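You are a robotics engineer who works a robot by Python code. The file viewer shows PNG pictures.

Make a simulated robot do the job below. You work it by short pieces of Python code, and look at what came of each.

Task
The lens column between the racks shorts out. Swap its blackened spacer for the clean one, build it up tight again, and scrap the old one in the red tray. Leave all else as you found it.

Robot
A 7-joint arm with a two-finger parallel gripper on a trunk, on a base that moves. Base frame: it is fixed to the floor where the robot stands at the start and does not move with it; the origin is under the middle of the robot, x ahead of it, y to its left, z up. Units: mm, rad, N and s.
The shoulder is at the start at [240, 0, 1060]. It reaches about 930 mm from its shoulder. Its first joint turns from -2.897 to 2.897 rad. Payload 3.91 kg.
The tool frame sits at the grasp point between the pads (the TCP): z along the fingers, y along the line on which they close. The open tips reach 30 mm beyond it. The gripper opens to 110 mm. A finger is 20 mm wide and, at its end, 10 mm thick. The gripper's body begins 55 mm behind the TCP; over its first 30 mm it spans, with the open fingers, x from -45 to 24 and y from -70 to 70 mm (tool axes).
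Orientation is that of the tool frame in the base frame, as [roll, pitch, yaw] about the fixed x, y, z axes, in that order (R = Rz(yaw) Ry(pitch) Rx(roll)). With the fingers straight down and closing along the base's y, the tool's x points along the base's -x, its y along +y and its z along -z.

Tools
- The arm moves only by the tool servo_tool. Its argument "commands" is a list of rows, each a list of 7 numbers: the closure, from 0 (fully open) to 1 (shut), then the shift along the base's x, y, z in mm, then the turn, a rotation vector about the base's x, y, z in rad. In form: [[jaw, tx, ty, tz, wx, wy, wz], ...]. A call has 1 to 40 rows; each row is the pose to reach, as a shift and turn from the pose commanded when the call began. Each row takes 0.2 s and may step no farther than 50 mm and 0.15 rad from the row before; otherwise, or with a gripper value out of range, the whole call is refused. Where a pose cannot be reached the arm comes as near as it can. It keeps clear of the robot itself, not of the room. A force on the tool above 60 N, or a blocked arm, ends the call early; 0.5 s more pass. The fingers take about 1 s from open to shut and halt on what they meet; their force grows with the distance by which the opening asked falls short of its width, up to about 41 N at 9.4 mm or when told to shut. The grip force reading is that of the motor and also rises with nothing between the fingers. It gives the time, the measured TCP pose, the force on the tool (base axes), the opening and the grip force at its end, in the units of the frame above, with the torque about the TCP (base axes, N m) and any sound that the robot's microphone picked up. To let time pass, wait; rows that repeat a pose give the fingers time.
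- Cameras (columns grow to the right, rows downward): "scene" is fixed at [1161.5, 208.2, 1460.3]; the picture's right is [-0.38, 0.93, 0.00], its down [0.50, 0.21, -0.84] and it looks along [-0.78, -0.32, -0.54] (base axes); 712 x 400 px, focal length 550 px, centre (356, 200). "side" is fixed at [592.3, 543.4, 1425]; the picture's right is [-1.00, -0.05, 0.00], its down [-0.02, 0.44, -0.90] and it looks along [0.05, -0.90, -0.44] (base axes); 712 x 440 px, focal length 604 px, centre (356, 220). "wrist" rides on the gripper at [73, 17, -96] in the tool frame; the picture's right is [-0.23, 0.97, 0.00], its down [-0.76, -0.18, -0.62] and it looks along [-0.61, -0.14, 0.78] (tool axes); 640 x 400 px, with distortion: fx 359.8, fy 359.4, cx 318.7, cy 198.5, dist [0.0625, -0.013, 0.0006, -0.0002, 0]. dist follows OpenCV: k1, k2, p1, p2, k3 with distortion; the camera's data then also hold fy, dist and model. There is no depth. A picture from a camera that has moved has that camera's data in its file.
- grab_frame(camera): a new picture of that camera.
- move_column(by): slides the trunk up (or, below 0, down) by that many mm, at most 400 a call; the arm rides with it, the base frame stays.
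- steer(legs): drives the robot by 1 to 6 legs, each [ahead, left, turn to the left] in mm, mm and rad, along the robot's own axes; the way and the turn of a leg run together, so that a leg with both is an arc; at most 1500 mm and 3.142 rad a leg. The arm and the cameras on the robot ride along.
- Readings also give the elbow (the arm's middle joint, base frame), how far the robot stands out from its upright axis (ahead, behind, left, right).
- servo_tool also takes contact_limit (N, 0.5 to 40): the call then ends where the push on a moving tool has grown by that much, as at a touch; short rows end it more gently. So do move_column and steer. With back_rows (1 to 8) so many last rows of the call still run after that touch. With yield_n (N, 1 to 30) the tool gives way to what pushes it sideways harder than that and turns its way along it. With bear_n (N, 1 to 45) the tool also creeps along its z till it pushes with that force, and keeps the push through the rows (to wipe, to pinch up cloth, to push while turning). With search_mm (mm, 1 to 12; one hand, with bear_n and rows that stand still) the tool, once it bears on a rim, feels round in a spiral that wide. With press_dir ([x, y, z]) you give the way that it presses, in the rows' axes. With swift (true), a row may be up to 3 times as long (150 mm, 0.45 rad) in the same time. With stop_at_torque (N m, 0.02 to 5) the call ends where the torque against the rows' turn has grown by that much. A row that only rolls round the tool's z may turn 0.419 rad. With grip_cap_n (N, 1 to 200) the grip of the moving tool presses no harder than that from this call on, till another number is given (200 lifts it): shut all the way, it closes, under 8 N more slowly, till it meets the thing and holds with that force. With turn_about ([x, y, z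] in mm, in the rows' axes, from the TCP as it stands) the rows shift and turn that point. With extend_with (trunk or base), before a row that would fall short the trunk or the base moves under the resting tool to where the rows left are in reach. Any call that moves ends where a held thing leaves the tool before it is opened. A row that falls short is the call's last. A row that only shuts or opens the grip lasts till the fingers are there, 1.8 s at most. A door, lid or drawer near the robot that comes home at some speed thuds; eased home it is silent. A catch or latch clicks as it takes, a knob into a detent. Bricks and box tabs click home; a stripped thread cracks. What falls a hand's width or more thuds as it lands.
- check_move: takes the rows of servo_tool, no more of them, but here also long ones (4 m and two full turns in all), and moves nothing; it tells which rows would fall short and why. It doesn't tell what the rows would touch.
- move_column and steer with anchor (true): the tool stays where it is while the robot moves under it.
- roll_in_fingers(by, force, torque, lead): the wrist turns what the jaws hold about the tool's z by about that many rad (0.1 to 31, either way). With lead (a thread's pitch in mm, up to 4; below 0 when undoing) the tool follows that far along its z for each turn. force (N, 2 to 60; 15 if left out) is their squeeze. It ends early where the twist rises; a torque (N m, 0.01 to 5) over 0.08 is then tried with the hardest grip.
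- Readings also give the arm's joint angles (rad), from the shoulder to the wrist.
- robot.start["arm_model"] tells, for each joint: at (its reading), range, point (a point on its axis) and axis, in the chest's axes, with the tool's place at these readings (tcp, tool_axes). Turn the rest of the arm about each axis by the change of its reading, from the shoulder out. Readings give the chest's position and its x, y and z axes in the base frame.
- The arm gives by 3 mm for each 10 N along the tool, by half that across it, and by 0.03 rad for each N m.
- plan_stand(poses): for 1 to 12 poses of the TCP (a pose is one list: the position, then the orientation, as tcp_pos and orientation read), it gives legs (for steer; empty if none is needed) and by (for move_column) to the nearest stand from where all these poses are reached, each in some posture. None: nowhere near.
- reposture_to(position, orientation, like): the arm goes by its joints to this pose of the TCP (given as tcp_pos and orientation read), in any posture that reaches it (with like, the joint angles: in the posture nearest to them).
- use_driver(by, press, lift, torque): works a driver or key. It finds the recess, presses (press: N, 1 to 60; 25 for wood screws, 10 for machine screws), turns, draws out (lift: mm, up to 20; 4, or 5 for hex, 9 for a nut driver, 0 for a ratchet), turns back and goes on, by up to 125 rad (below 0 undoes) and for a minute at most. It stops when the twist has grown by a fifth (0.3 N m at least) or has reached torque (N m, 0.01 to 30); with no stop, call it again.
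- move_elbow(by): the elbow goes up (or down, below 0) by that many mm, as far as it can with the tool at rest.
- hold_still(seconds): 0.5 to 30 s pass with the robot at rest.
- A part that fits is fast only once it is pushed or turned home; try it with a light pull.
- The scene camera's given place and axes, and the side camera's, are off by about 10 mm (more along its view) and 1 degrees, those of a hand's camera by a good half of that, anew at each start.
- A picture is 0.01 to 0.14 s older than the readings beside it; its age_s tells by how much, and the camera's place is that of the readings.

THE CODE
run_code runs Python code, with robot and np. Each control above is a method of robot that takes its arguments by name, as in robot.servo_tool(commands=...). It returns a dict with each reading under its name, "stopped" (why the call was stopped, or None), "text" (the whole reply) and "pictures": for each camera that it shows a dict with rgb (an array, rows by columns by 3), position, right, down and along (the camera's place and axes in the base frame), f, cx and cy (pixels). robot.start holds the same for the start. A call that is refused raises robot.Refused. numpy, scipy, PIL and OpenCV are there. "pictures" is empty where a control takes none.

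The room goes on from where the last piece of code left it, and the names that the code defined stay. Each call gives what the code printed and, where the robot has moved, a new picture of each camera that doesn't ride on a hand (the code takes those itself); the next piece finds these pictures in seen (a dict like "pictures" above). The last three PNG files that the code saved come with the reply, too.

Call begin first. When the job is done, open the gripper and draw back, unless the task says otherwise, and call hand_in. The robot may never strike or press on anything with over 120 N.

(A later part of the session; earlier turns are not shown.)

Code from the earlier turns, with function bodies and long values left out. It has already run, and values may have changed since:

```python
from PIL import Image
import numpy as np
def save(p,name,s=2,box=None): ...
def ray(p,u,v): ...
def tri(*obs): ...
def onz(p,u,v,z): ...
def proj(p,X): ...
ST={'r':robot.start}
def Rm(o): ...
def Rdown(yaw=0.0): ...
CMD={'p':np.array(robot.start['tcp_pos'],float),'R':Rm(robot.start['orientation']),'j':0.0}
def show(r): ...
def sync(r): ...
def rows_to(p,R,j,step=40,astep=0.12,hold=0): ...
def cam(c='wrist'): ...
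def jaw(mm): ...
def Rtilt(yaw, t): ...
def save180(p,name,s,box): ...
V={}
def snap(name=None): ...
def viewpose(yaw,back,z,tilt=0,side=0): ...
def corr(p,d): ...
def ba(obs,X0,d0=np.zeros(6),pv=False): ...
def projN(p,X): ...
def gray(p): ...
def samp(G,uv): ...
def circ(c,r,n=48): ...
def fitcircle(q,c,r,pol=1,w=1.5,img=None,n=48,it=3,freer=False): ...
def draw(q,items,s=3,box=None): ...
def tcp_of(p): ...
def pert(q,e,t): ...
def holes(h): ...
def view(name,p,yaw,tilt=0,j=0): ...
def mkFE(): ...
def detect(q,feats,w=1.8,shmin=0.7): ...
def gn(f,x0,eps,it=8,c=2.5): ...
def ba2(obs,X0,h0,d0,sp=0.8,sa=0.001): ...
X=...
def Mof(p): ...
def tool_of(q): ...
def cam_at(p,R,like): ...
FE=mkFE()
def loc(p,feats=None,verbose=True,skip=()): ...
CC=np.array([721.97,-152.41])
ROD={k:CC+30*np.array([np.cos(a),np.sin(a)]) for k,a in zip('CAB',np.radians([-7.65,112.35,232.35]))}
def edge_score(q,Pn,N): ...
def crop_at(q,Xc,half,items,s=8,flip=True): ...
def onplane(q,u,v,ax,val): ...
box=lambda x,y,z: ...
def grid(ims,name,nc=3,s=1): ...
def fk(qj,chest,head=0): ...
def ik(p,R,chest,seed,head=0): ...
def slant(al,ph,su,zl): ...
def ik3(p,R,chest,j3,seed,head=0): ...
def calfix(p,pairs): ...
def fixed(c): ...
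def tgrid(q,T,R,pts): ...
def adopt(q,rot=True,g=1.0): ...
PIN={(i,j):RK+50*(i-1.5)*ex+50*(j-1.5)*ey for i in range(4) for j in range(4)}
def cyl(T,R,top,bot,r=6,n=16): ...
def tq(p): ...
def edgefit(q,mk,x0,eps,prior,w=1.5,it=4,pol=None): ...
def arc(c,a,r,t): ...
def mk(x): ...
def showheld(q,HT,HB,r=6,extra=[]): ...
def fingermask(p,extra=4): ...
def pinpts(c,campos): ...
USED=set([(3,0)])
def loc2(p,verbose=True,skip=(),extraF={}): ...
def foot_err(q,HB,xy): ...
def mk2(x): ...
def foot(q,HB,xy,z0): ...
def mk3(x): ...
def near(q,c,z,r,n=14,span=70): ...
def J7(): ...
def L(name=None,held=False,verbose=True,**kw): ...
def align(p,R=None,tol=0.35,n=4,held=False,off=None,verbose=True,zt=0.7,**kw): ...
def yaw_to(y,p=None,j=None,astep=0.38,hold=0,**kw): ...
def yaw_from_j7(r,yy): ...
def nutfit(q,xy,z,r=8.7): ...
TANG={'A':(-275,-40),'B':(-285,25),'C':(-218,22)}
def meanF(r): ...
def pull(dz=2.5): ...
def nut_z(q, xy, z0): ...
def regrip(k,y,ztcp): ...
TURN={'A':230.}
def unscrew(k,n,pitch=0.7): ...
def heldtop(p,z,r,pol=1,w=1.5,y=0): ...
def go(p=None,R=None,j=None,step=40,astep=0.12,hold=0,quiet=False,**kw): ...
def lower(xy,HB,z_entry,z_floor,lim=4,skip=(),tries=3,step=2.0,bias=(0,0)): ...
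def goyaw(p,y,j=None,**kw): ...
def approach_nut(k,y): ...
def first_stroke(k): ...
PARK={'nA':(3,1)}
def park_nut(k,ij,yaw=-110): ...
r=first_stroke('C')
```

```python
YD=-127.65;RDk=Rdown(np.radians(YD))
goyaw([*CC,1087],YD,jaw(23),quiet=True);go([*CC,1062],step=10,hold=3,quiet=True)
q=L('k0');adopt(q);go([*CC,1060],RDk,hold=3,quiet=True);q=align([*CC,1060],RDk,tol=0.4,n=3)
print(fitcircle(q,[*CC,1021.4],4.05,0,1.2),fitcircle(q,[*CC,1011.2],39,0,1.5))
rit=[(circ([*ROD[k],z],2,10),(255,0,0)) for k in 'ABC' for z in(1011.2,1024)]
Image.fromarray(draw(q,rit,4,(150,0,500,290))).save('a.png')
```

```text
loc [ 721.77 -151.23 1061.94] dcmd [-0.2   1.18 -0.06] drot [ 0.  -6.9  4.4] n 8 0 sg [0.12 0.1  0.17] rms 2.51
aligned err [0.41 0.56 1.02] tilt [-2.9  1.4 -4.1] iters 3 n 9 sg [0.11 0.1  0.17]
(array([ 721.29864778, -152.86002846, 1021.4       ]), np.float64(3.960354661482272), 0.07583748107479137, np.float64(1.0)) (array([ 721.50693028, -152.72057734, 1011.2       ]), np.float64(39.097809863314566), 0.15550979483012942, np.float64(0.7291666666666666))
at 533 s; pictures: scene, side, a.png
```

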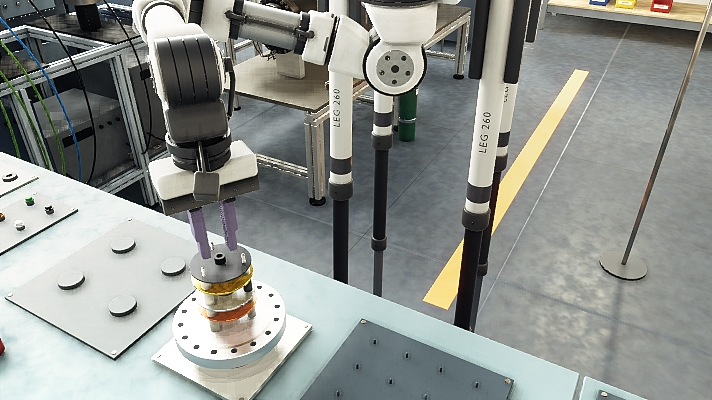

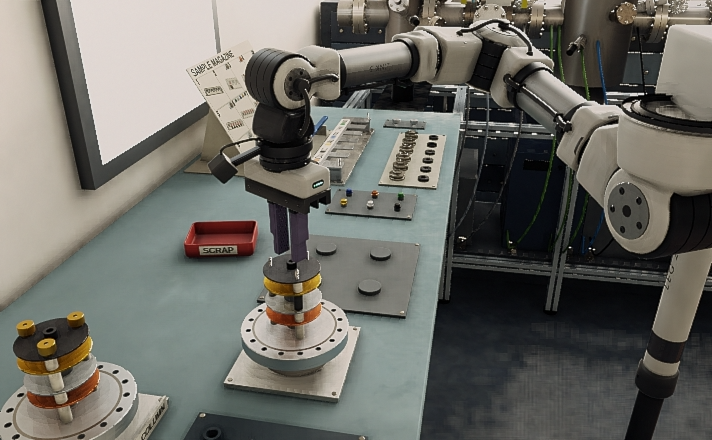

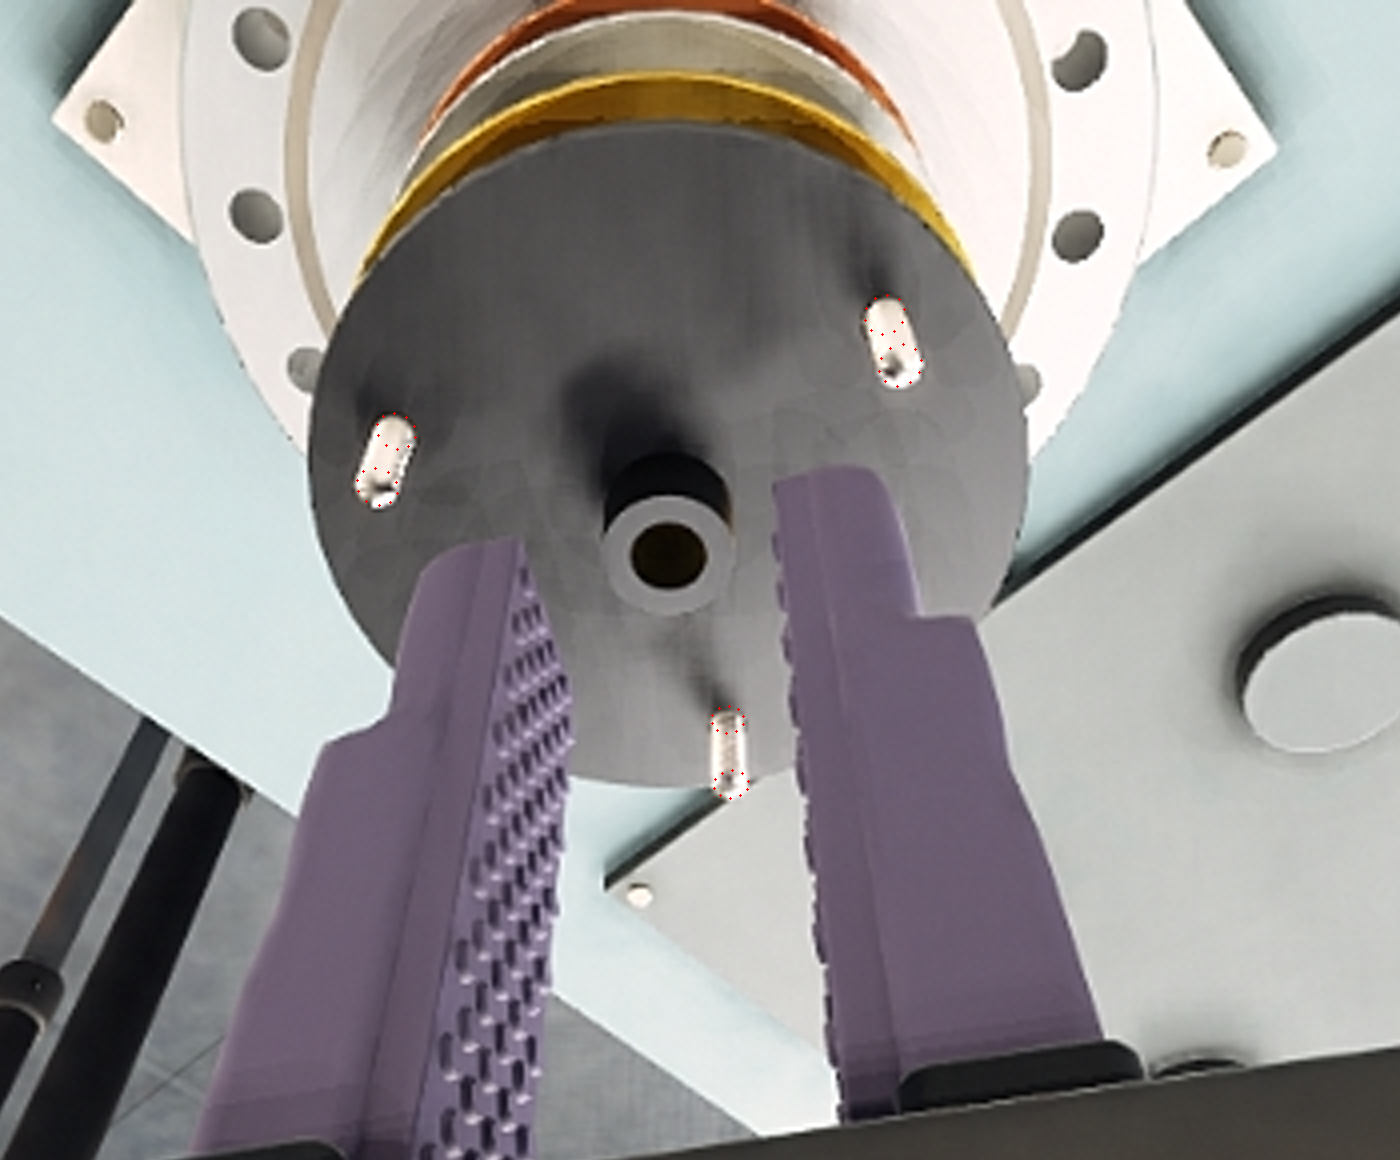

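```python
FE.pop('H',None)
q=L();adopt(q,rot=False,g=0.5)
r=go([721.6,-152.7,1046],step=3,hold=2,contact_limit=4,quiet=True);q=align([721.6,-152.7,1043],tol=0.5,n=2)
r=go(j=1,hold=5,grip_cap_n=30);qk=L('k1',held=True)
r=go(CMD['p']+[0,0,6],step=1.2,hold=2,contact_limit=7);q=L('k2',held=True)
if not r['stopped']:
    r=go(CMD['p']+[0,0,12],step=1.5,hold=2,contact_limit=7)
if not r['stopped']:
    r=go(CMD['p']+[0,0,18],step=6,hold=3,contact_limit=7)
q=L('k3',held=True);print(meanF(r))
grid([draw(qq,rit,3,(170,0,480,290)) for qq in(qk,q)],'a.png')
```

```text
loc [ 722.36 -151.89 1061.06] dcmd [ 0.68 -0.32  0.85] drot [-2.6  1.3 -4.2] n 8 0 sg [0.14 0.14 0.17] rms 0.48
aligned err [-0.06  0.5   0.52] tilt [-3.4  1.6 -4.2] iters 2 n 7 sg [0.12 0.12 0.14]
t 538.5 p [722.3, -152.5, 1043.3] o [-3.14, 0.005, 0.91] F [-0.6, 0.2, -0.2] T [0.0, 0.01, 0.0] open 12.9 gf 22.9 stop None
loc [ 721.66 -152.2  1043.54] dcmd [-0.35  0.11  0.27] drot [-2.8  1.7 -4.2] n 8 0 sg [0.13 0.12 0.13] rms 0.74
t 540.1 p [723.8, -152.0, 1048.9] o [3.141, 0.005, 0.91] F [0.4, -0.7, -1.0] T [0.0, -0.03, 0.02] open 12.9 gf 23.0 stop None
loc [ 721.91 -152.56 1049.03] dcmd [-0.1  -0.25 -0.23] drot [-3.7  1.4 -4.3] n 8 0 sg [0.13 0.12 0.14] rms 0.50
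t 542.3 p [723.6, -152.9, 1060.9] o [-3.14, 0.005, 0.91] F [0.8, 0.3, -1.6] T [0.01, 0.01, 0.0] open 12.9 gf 22.8 stop None
t 543.8 p [722.1, -153.2, 1079.2] o [3.141, 0.005, 0.91] F [0.4, 0.1, -1.3] T [-0.02, 0.01, 0.01] open 12.9 gf 23.4 stop None
loc [ 721.07 -153.23 1078.8 ] dcmd [-0.94 -0.92 -0.47] drot [-1.8  1.5 -4.4] n 5 0 sg [0.18 0.17 0.22] rms 0.59
[ 0.13  0.28 -1.21]
at 544 s; pictures: scene, side, a.png
```

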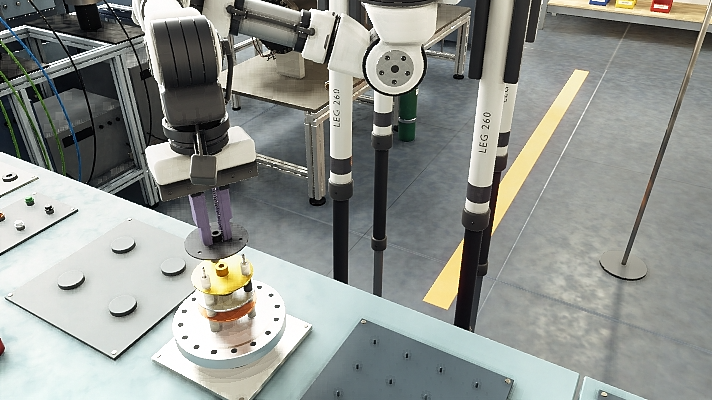

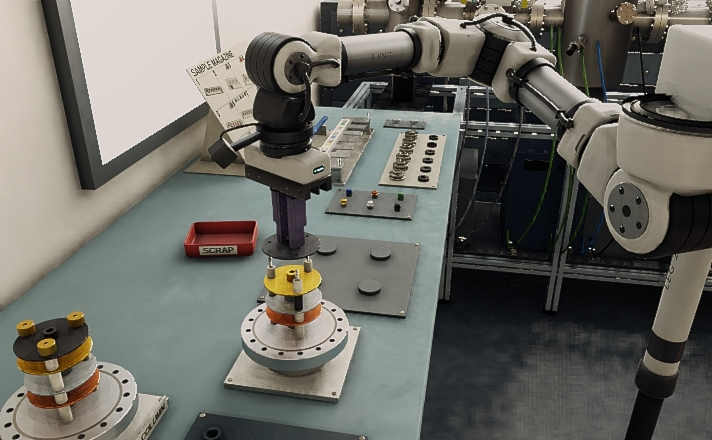

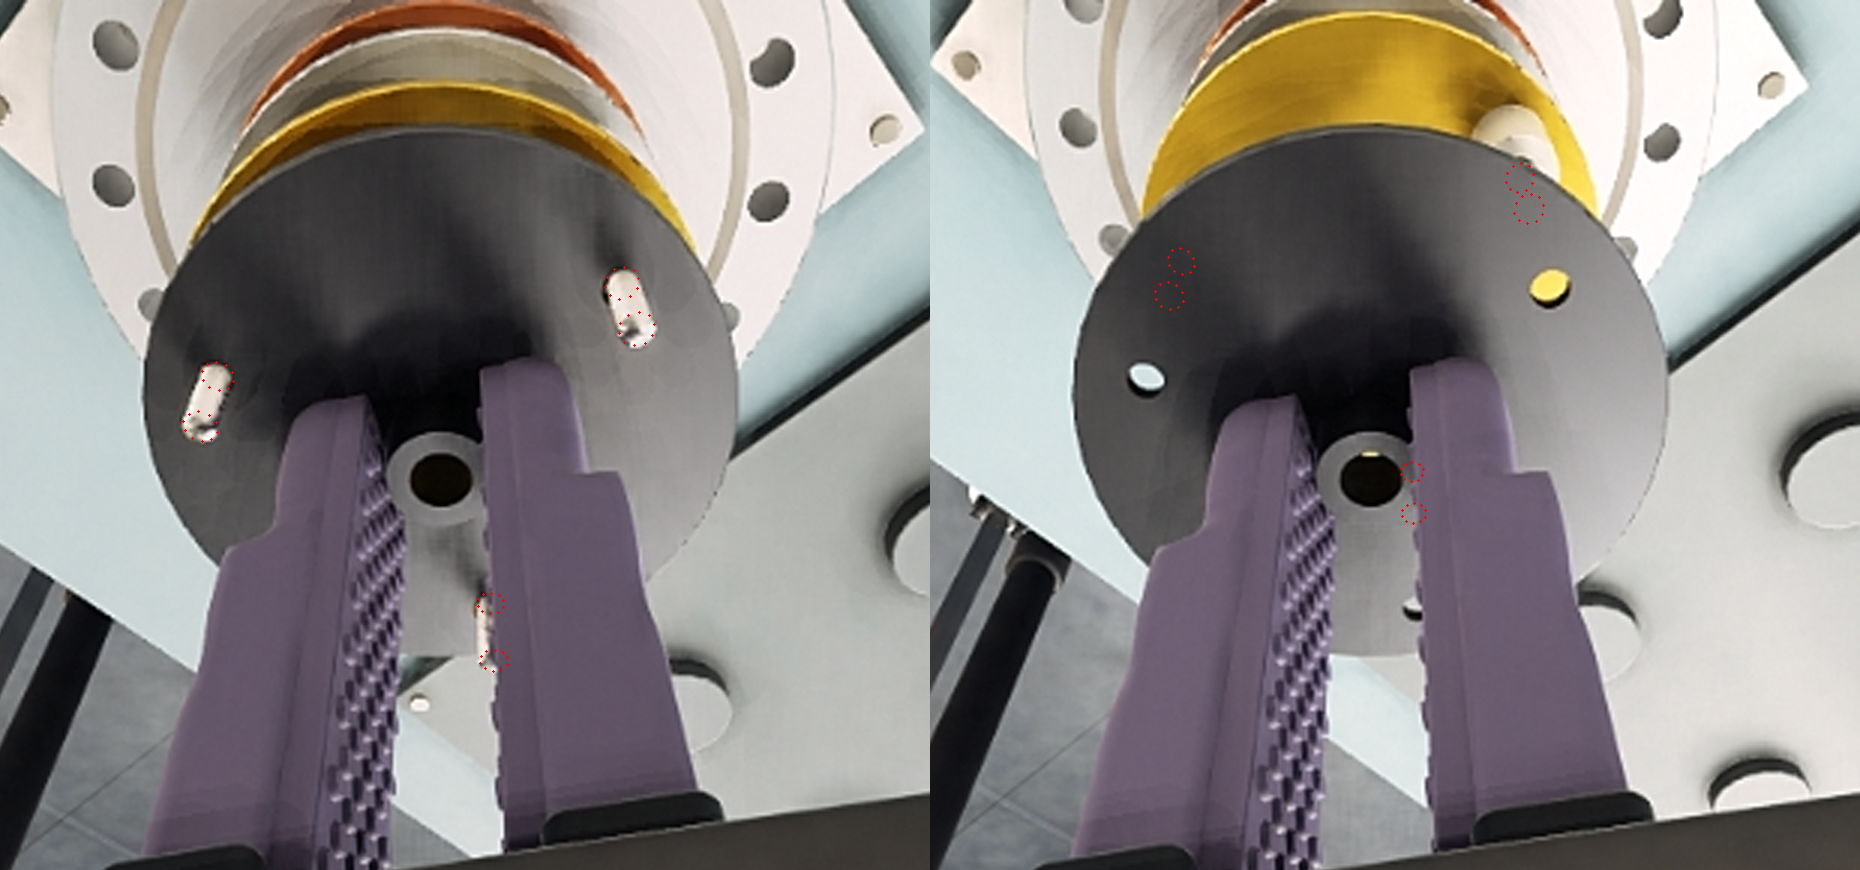

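```python
def park_disc(P,zb,name):
    go([*P,CMD['p'][2]],step=30,quiet=True);go([*P,874+zb+20],step=25,hold=3,quiet=True);print(ST['r']['joint angles'],ST['r']['elbow'])
    q=L(held=True);adopt(q,rot=False)
    go([*P,874+zb+4],RDk,step=5,hold=2,quiet=True)
    r=go([*P,874+zb-3],step=0.8,hold=2,contact_limit=3,quiet=True);q=L(name+'a',held=True);print('z over pedestal',q['T'][2]-zb-874,meanF(r))
    return r,q
r,q=park_disc(X['P1'][:2],34.3,'kP');save(q,'a.png',2)
```

```text
[1.702, 1.599, -1.623, 2.08, -1.574, 1.513, -0.538] [277.9, -432.3, 1157.2]
loc [ 622.13 -334.26  930.35] dcmd [ 0.35 -1.65  2.05] drot [-3.5  2.3 -4. ] n 0 0 sg [0.8 0.8 0.8] rms 0.00
STOP: stopped in row 6: the force on the tool changed by as much as was aske F [-1.6, 0.5, -0.6] None open 12.9
loc [ 620.57 -332.13  907.48] dcmd [-1.73 -0.83 -1.12] drot [-2.5  1.1 -4. ] n 0 0 sg [0.8 0.8 0.8] rms 0.00
z over pedestal -0.822919973318335 [-1.6  0.5 -0.6]
at 551 s; pictures: scene, side, a.png
```

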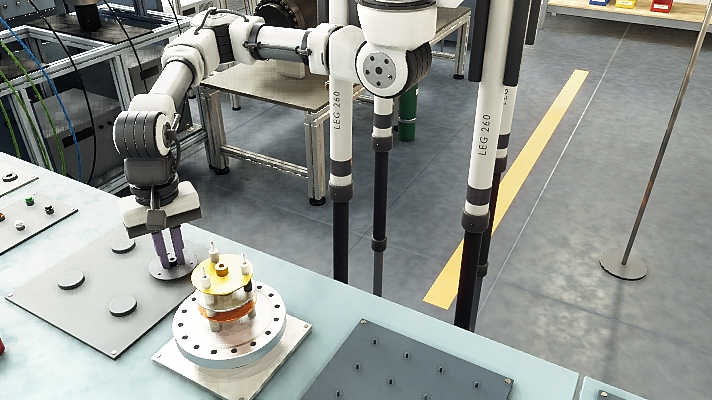

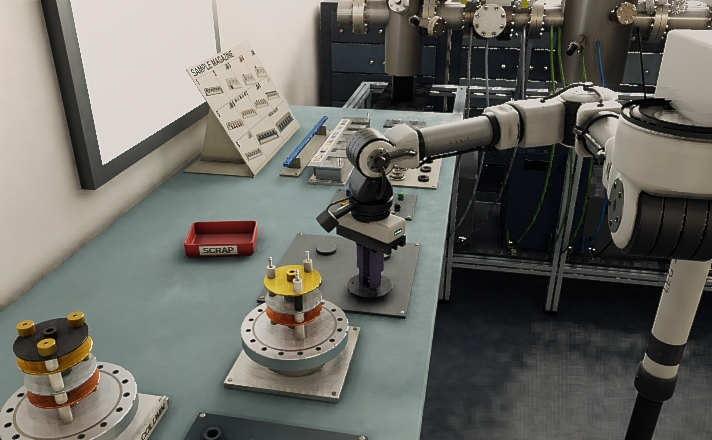

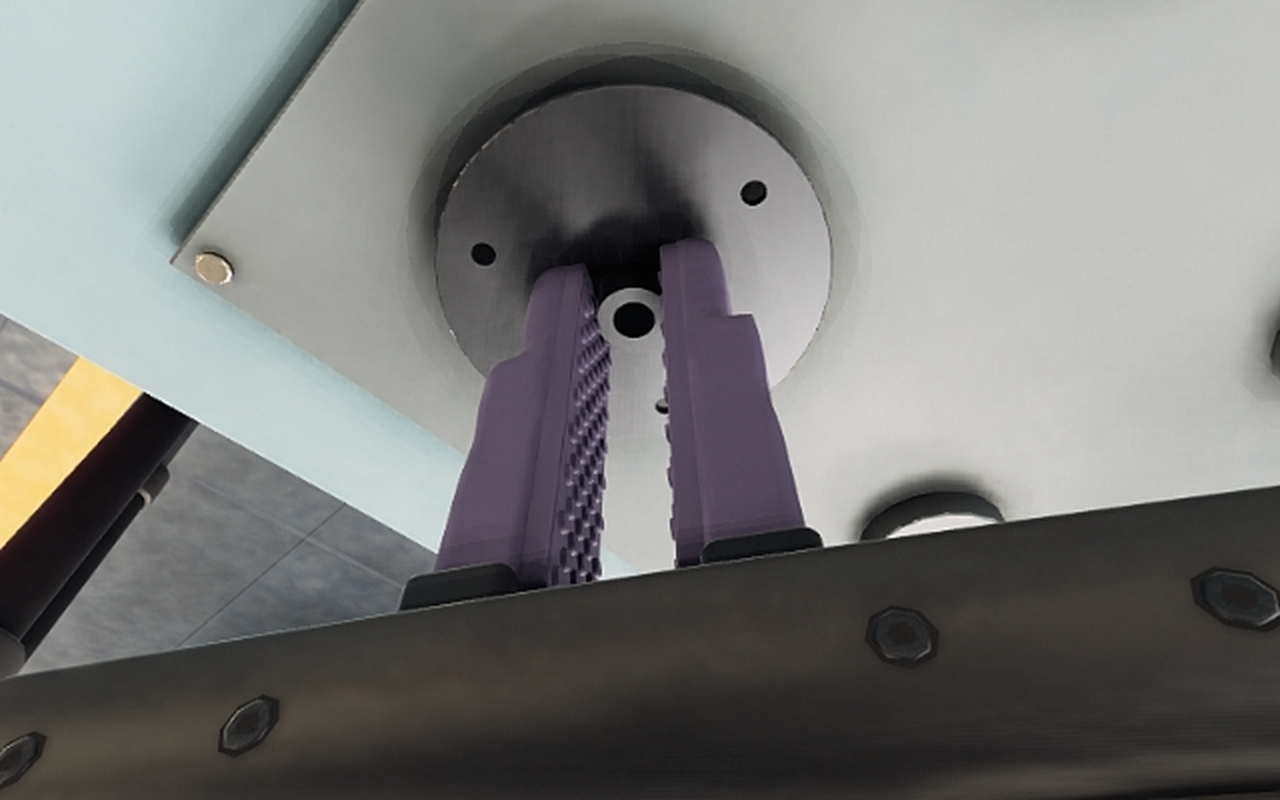

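```python
go(j=jaw(24),hold=4,quiet=True);go(CMD['p']+[0,0,20],step=6,hold=2,quiet=True);qP1=L('kPb');save(qP1,'a.png',1.5)
go([*CMD['p'][:2],1080],quiet=True)
YIN={'A':-67.65,'B':-127.65,'C':-187.65}
def hover_rod(k,z,y=None,j=jaw(21)):
    y=YIN[k] if y is None else y
    goyaw([*ROD[k],1080],y,j,quiet=True);go([*ROD[k],z],step=10,hold=3,quiet=True)
    q=L();adopt(q);go([*ROD[k],z-1],Rdown(np.radians(y)),hold=3,quiet=True);q=align([*ROD[k],z-1],tol=0.5,n=2,zt=1.2)
    CMD['p']=np.array([*ROD[k],z-1.])+0.5*(q['T']-[*ROD[k],z-1]);return q
q=hover_rod('A',1060)
it=rit+[(circ([*ROD[k],1009.2],6,20),(0,0,255)) for k in 'ABC']+[(circ([*CC,1003],8,20),(0,0,255)),(circ([*CC,992.9],39,80),(0,0,255))]
Image.fromarray(draw(q,it,4,(150,0,500,290))).save('b.png')
```

```text
loc [ 621.32 -331.35  928.75] dcmd [-0.98 -0.05  0.15] drot [-4.3  1.7 -1.5] n 0 0 sg [0.8 0.8 0.8] rms 0.00
loc [ 708.72 -124.6  1059.49] dcmd [-1.85  0.06 -0.51] drot [-5.4 -2.5 -4.9] n 8 0 sg [0.14 0.14 0.14] rms 0.39
aligned err [0.22 0.45 0.42] tilt [3.9 1.4 4.4] iters 2 n 8 sg [0.14 0.14 0.14]
at 560 s; pictures: scene, side, a.png, b.png
```

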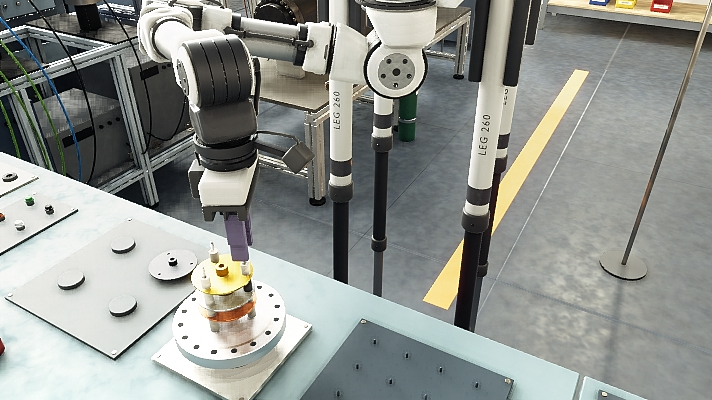

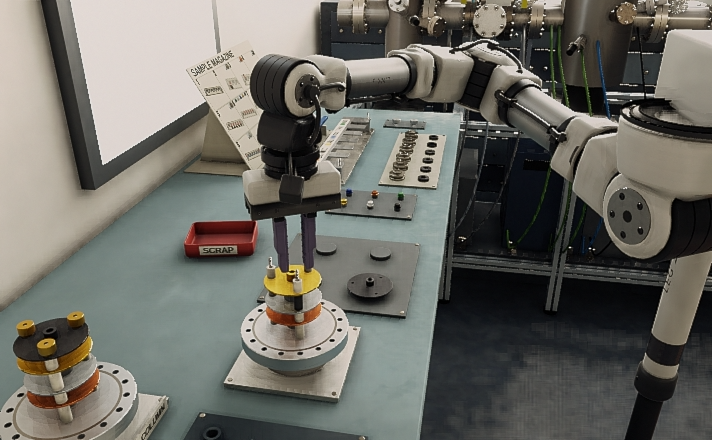

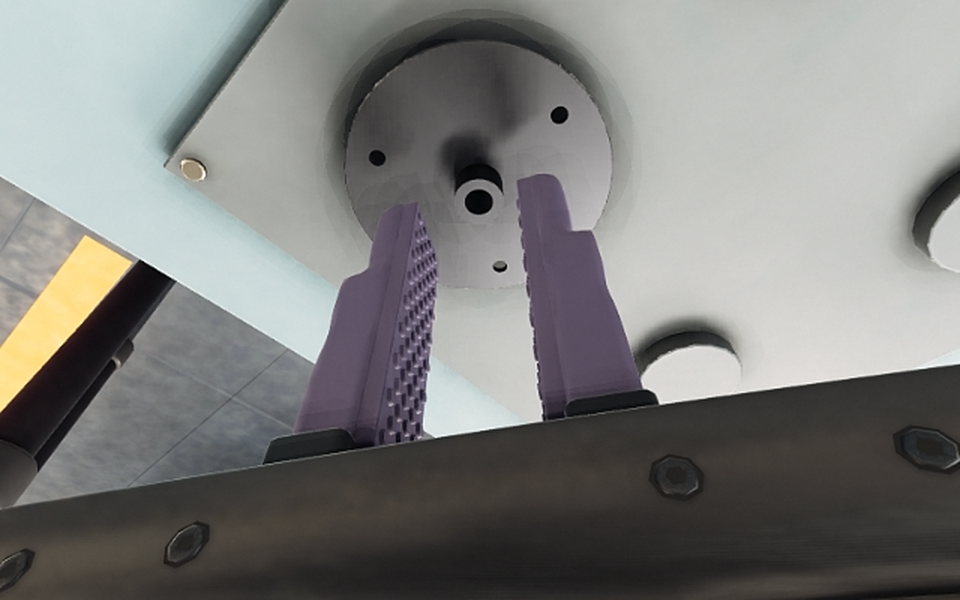

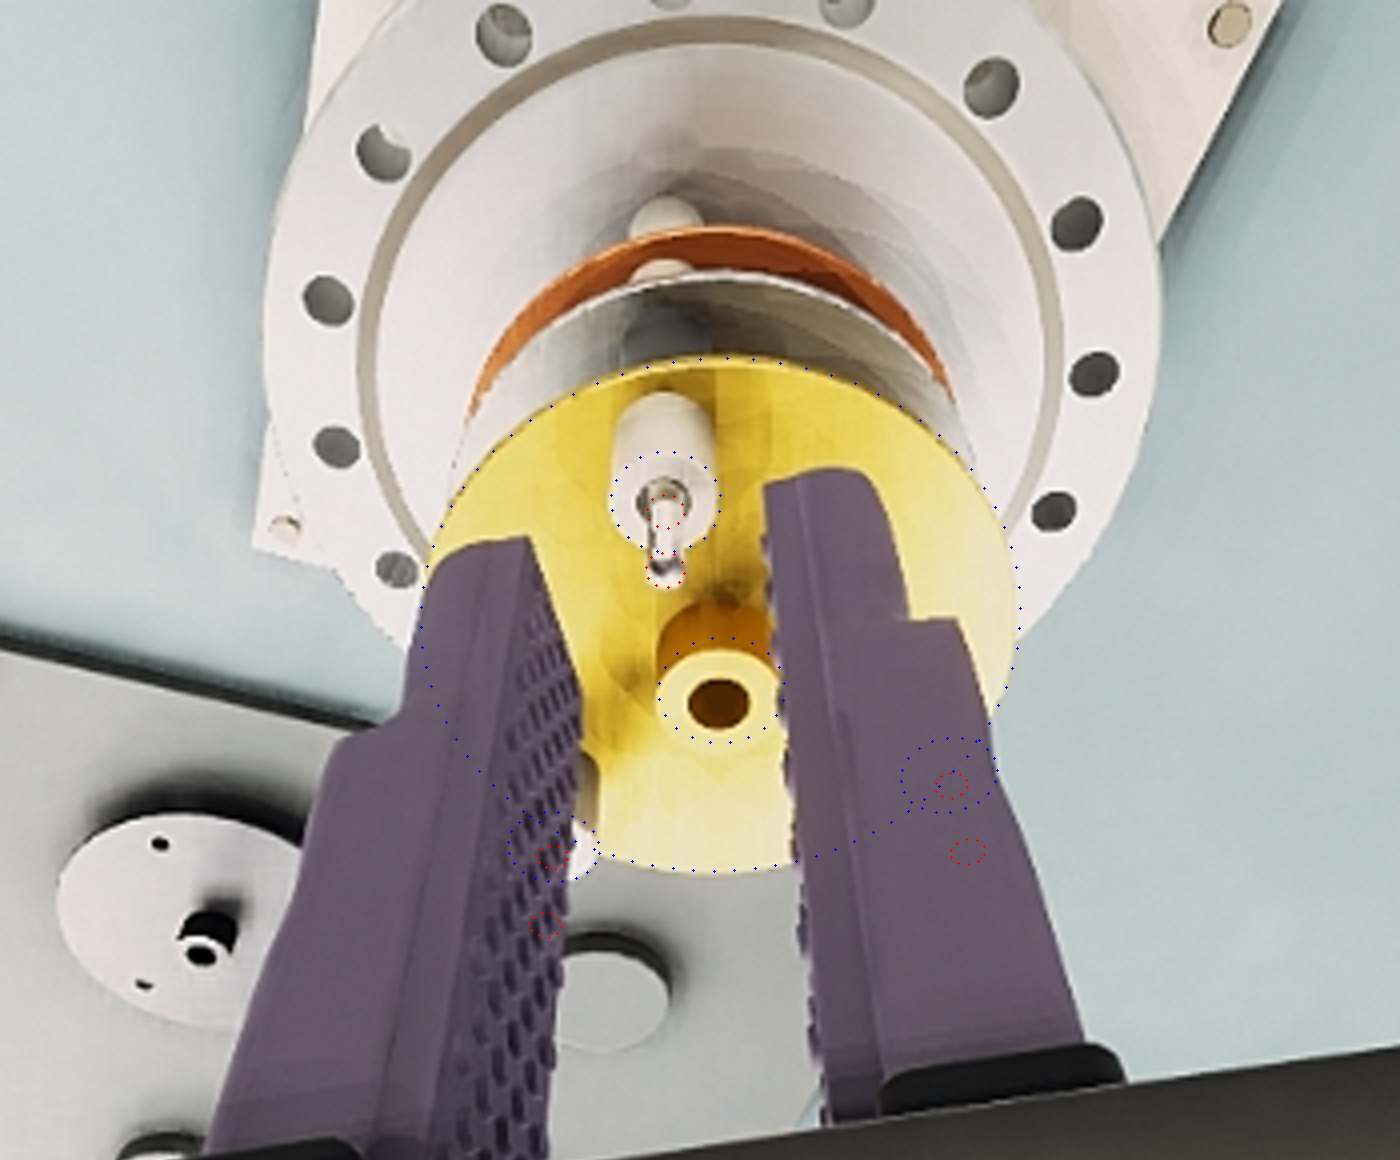

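```python
FE.pop('P1',None)
def spacer_in_hand(p,ztop,length):
    """fit the top ring of a held spacer, its height in the tool frame being known; returns foot in tool frame"""
    qq=tq(p);c,rr,rms,sh=fitcircle(qq,[0,0,ztop],2.9,1,1.3);c2,r2,_,s2=fitcircle(qq,[0,0,ztop],5.95,-1,1.3)
    print('  held bore',c.round(2),round(rr,2),round(sh,2),' rim',c2.round(2),round(r2,2),round(s2,2));return c,c2
def take_spacer(k,zb,length,ztip):
    r=go([*ROD[k],ztip+33],step=4,hold=2,contact_limit=4,quiet=True)
    if r['stopped']: return None
    q=align([*ROD[k],ztip+30],tol=0.45,n=3,zt=1.2)
    r=go(j=1,hold=5,grip_cap_n=22);q=L('s0',held=True);zf=q['T'][2]-zb;off=q['R'].inv().apply([*ROD[k],zb]-q['T']);print('foot in tool',off.round(2))
    r=go(CMD['p']+[0,0,1028-zb],step=2.5,hold=1,contact_limit=7,quiet=True)
    if r['stopped']: return None
    r=go([*CMD['p'][:2],1085],step=10,hold=2,quiet=True);p=snap('s1');print('open',r['opening'],r['gripper_force'])
    c,c2=spacer_in_hand(p,off[2]-length,length)
    Image.fromarray(draw(tq(p),[(circ([c[0],c[1],off[2]-length],5.95,20),(0,255,0)),(circ([c[0],c[1],off[2]],5.95,20),(255,0,0))],8,(270,110,360,200))).save('a.png')
    return off,c,c2
res=take_spacer('A',992.9,16.3,997)
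```

```text
aligned err [-0.54  0.19  0.24] tilt [3.1 0.2 3.8] iters 3 n 10 sg [0.11 0.11 0.11]
t 567.4 p [711.1, -123.9, 1028.5] o [3.139, -0.003, 1.965] F [0.2, 0.5, -0.1] T [0.01, -0.01, 0.0] open 10.8 gf 20.0 stop None
loc [ 710.2  -124.48 1027.1 ] dcmd [-0.65  0.89  0.2 ] drot [3.2 0.6 3.6] n 11 0 sg [0.11 0.1  0.1 ] rms 0.50
foot in tool [-0.42  0.24 34.2 ]
open 10.6 19.3
  held bore [-0.46 -0.03 17.9 ] 2.81 0.77  rim [ 0.42 -0.29 17.9 ] 5.35 0.48
at 572 s; pictures: scene, side, a.png
```

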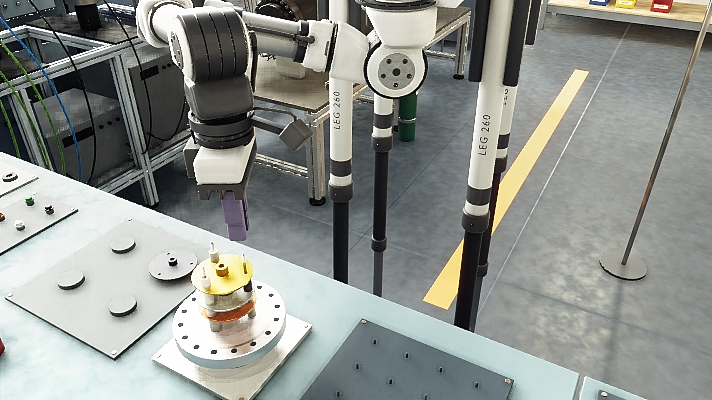

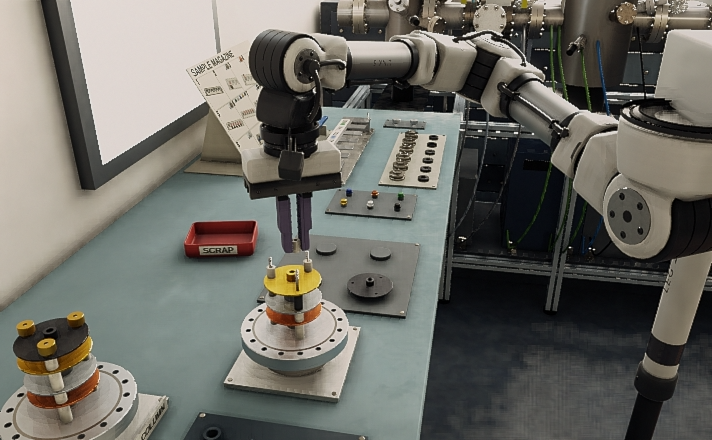

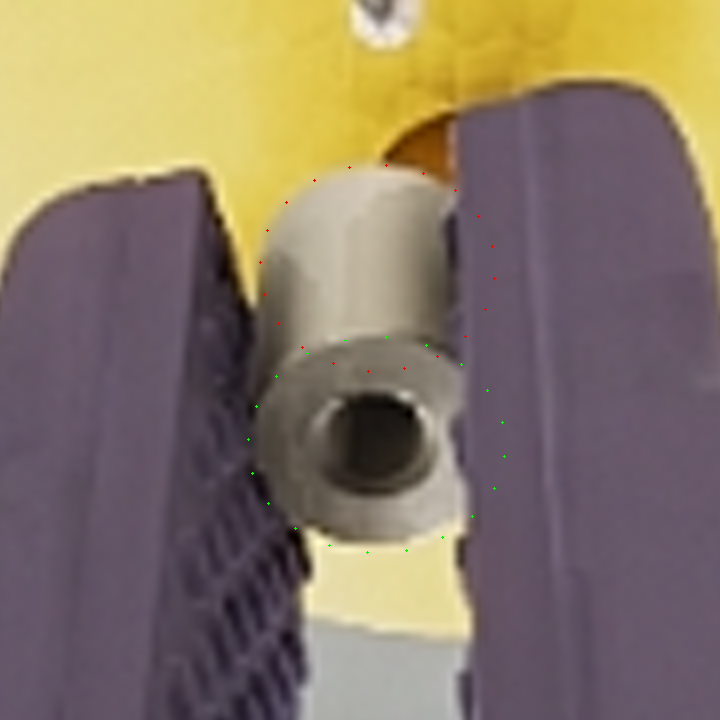

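```python
def foot_fit(p,zf,x0=0,r=5.95):
    def mk(x):
        t=np.radians(np.linspace(-75,20,22));N=np.c_[np.cos(t),np.sin(t),0*t];return np.r_[x[0],x[1],zf]+r*N,N
    x,sg,sh,pts=edgefit(tq(p),mk,np.array([x0,0.]),[.01,.01],np.array([1.5,0.15]),w=3);print('  foot fit',x.round(2),round(sh,2));return x,sh
def park_spacer(name,ij,off,c,ztop=874,yaw=-170):
    x,sh=foot_fit(V['s1'],off[2],off[0]);hx=np.median([off[0],c[0],x[0]]);HB=np.array([hx,0,off[2]]);pin=PIN[ij]
    goyaw([*pin,1085],yaw,quiet=True);go([*pin,950],quiet=True);go([*pin,ztop+off[2]+7],step=12,hold=3,quiet=True)
    q=L(held=True);adopt(q,rot=False);USED.add(ij)
    ok,q=lower(pin,HB,ztop,866);print(ok)
    if ok:
        go(j=jaw(22),hold=3,quiet=True);PARK[name]=ij;go(CMD['p']+[0,0,30],step=8,hold=2,quiet=True);q=L('pk'+name);save(q,'b.png',1.5)
        go([*CMD['p'][:2],1080],quiet=True)
    return ok
ok=park_spacer('sA',(2,0),res[0],res[1])
```

```text
foot fit [-0.5  -0.13] 1.0
loc [751.39  20.69 914.89] dcmd [ 1.01  0.31 -0.31] drot [-1.3 -5.3  1.5] n 0 5 sg [0.22 0.2  0.34] rms 0.61
aligned err [-0.25 -0.23  0.83] tilt [-1.7 -3.6  0.8] iters 1 n 5 sg [0.2  0.2  0.32]
  foot [  0.48   0.21 874.63] [ 0.45  0.23 -0.31]
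  foot [ -0.46   0.1  872.41] [-0.05 -0.2  -0.1 ]
  foot [  0.06  -0.85 871.65] [-0.28  0.05 -0.09]
  foot [ -0.48   0.1  868.92] [-0.28  0.31 -0.21]
  foot [ -0.28  -0.04 865.59] [ 0.5  -0.45  0.61]
True
loc [749.63  20.74 929.68] dcmd [-1.2   0.02  0.74] drot [-0.7 -5.1  1. ] n 2 7 sg [0.07 0.1  0.08] rms 0.39
at 588 s; pictures: scene, side, b.png
```

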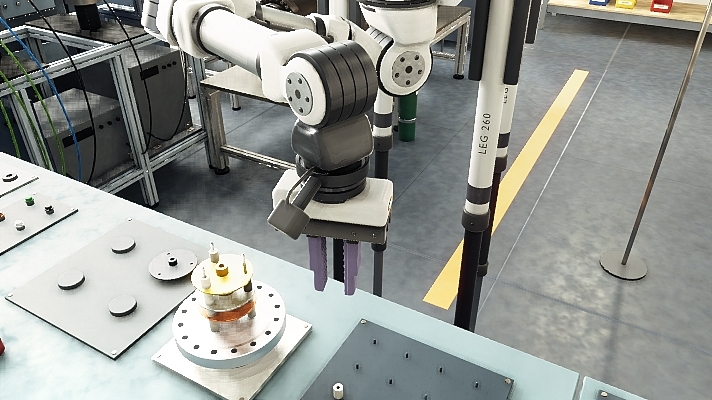

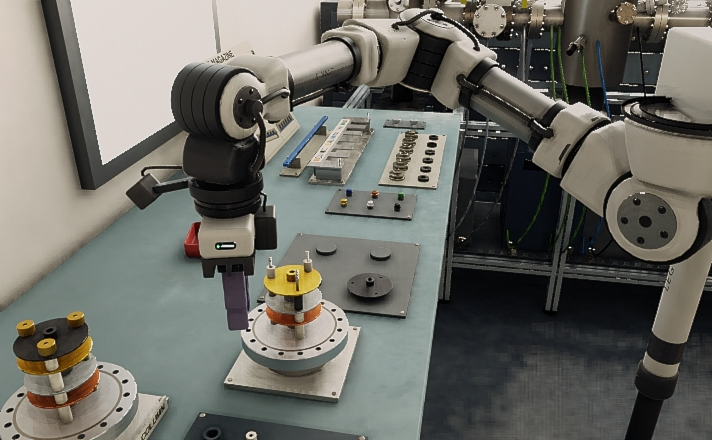

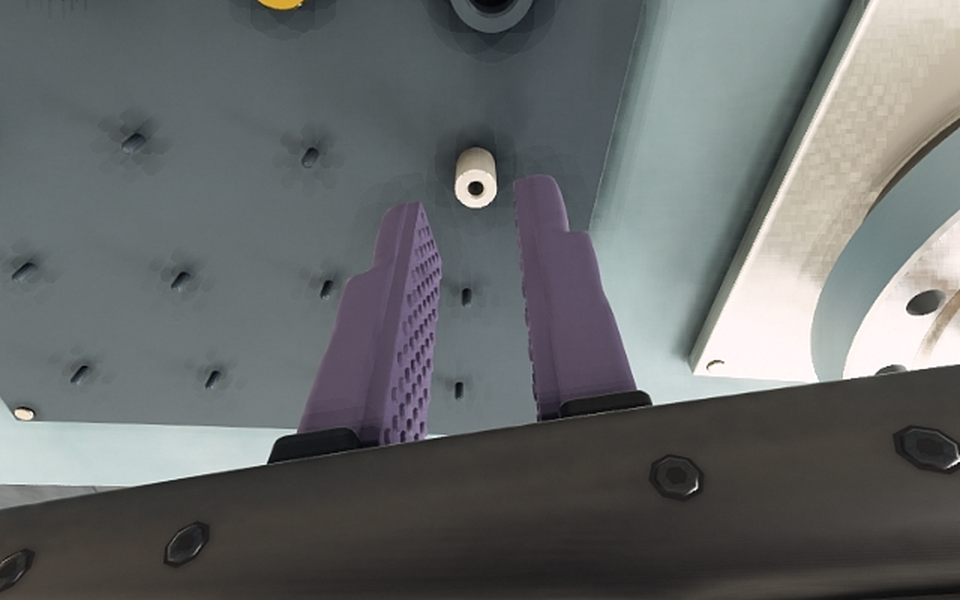

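```python
YIN['B']=-288
q=hover_rod('B',1060);res=take_spacer('B',992.9,16.3,997)
if res: ok=park_spacer('sB',(2,1),res[0],res[1])
```

```text
loc [ 703.18 -177.59 1061.76] dcmd [-0.47 -1.43  1.76] drot [-4.1  3.3  2. ] n 12 0 sg [0.14 0.13 0.13] rms 0.62
aligned err [-0.15  0.22 -1.06] tilt [-0.8 -3.9  1.7] iters 0 n 11 sg [0.14 0.13 0.13]
aligned err [-0.02  0.09 -0.43] tilt [ 0.4 -4.2  1.7] iters 2 n 13 sg [0.1  0.09 0.1 ]
t 598.7 p [704.8, -174.9, 1026.4] o [-3.137, 0.003, -1.883] F [0.7, 0.8, 0.2] T [0.0, -0.02, 0.0] open 10.7 gf 20.0 stop None
loc [ 703.67 -176.01 1026.54] dcmd [ 0.31  0.58 -1.17] drot [ 0.2 -4.3  1.6] n 13 0 sg [0.11 0.1  0.1 ] rms 0.52
foot in tool [ 0.2   0.11 33.64]
open 10.7 19.3
  held bore [ 0.67  0.01 17.34] 2.37 0.96  rim [ 0.23  0.4  17.34] 6.36 0.31
  foot fit [ 0.09 -0.05] 1.0
loc [756.69  69.58 913.71] dcmd [-0.39 -0.35 -0.93] drot [ 2.8  5.8 -2.5] n 1 5 sg [0.16 0.13 0.23] rms 0.47
aligned err [ 0.05  1.2  -0.28] tilt [ 1.6  4.4 -2. ] iters 4 n 5 sg [0.16 0.13 0.25]
  foot [ -0.5   -0.35 873.84] [-0.33  0.16 -0.17]
  foot [  0.31   0.16 871.68] [ 0.    0.15 -0.04]
  foot [  0.39   0.22 869.4 ] [ 0.35 -0.01 -0.28]
  foot [  0.52   0.26 866.78] [-0.55 -0.03  0.02]
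  foot [ -0.21   0.02 865.62] [0.81 0.24 1.82]
True
loc [757.98  70.27 928.96] dcmd [1.38 1.28 0.66] drot [ 3.   3.8 -2.1] n 1 5 sg [0.2  0.15 0.29] rms 0.53
at 623 s; pictures: scene, side, a.png, b.png
```

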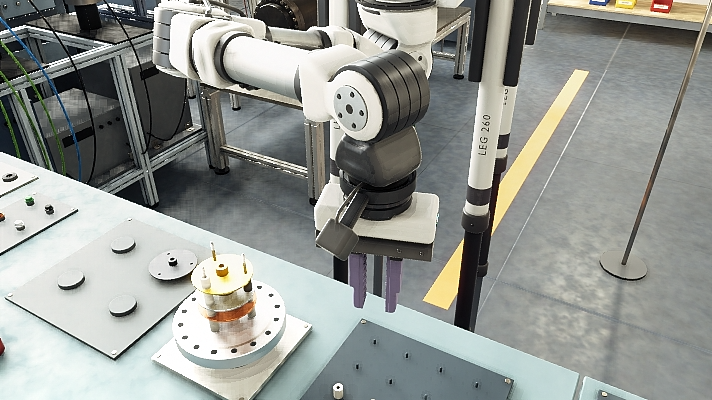

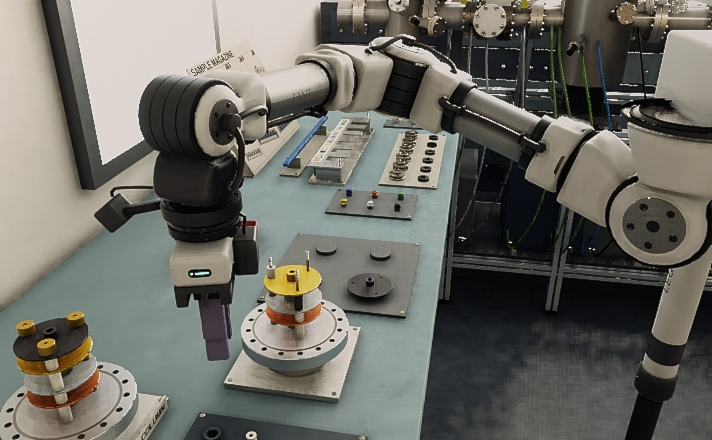

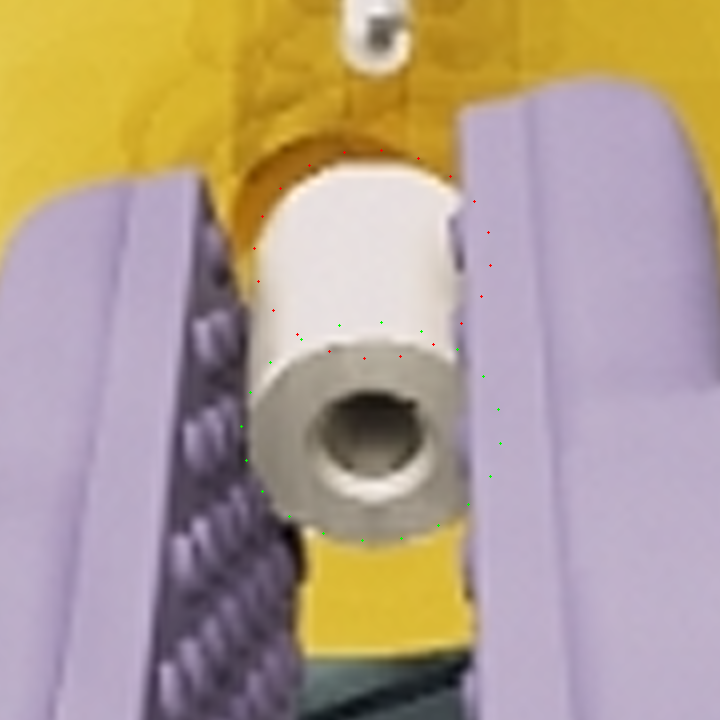

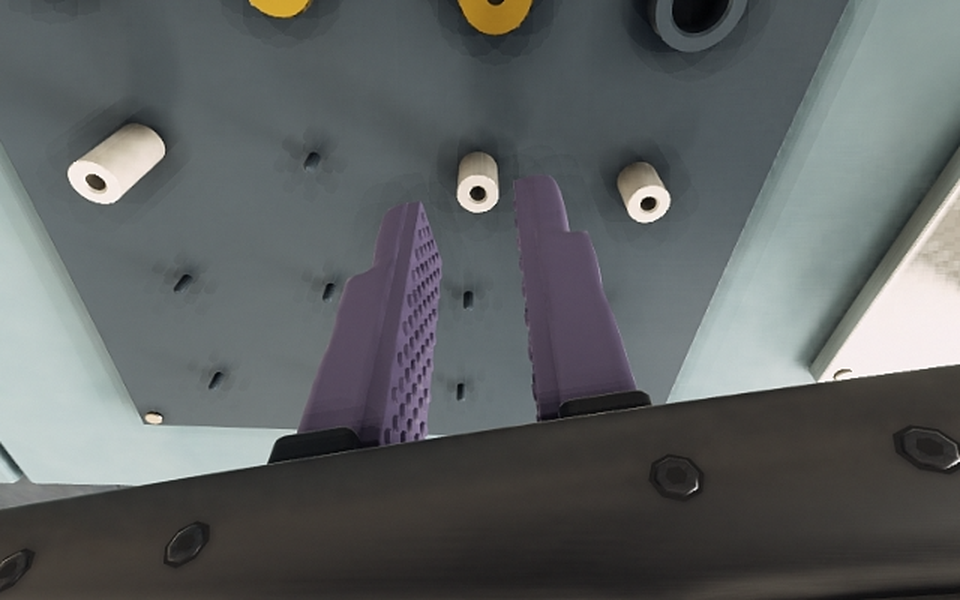

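```python
q=hover_rod('C',1060);res=take_spacer('C',992.9,16.3,997)
if res: ok=park_spacer('sC',(2,2),res[0],res[1])
```

```text
loc [ 752.11 -155.52 1059.74] dcmd [ 0.41  0.88 -0.26] drot [5.8 1.1 2.4] n 9 0 sg [0.13 0.14 0.14] rms 0.50
aligned err [ 0.75  0.12 -0.07] tilt [-1.9 -2.  -6.8] iters 2 n 10 sg [0.13 0.13 0.13]
aligned err [-0.36  0.06  0.39] tilt [-1.5 -1.6 -6.2] iters 1 n 11 sg [0.1 0.1 0.1]
t 632.8 p [752.7, -154.7, 1027.5] o [3.141, 0.0, -0.142] F [-0.7, 0.2, -0.9] T [0.01, 0.03, 0.0] open 10.9 gf 19.8 stop None
loc [ 751.23 -156.35 1027.41] dcmd [ 0.15  0.34 -0.17] drot [-1.6 -2.2 -6.3] n 12 0 sg [0.1  0.09 0.1 ] rms 0.56
foot in tool [ 0.39 -0.06 34.51]
open 10.9 20.1
  held bore [-0.49 -0.07 18.21] 2.88 0.81  rim [-0.28  0.91 18.21] 6.67 0.52
  foot fit [-0.4  -0.13] 0.95
loc [763.38 120.4  914.21] dcmd [-0.39  0.92 -1.29] drot [-2.9 -1.4 -6.1] n 0 3 sg [0.21 0.14 0.29] rms 0.44
aligned err [ 0.21  0.54 -0.55] tilt [-2.7  1.1 -4.9] iters 4 n 3 sg [0.22 0.14 0.29]
  foot [  0.83  -0.16 874.27] [-0.01 -0.13 -0.4 ]
  foot [ -0.42  -0.49 871.87] [ 0.01 -0.06  0.23]
  foot [ -0.13  -0.52 871.03] [0.19 0.18 0.13]
  foot [ -0.13   0.26 868.02] [-0.49 -0.19  0.18]
  foot [ -0.5    0.56 866.47] [-0.57 -2.2   0.4 ]
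  foot [ -0.51   0.44 865.22] [-0.12 -0.92  0.77]
True
loc [763.65 118.89 928.64] dcmd [-0.46 -1.34  0.89] drot [-2.3 -1.9 -5.2] n 1 3 sg [0.26 0.15 0.3 ] rms 0.67
at 656 s; pictures: scene, side, a.png, b.png
```

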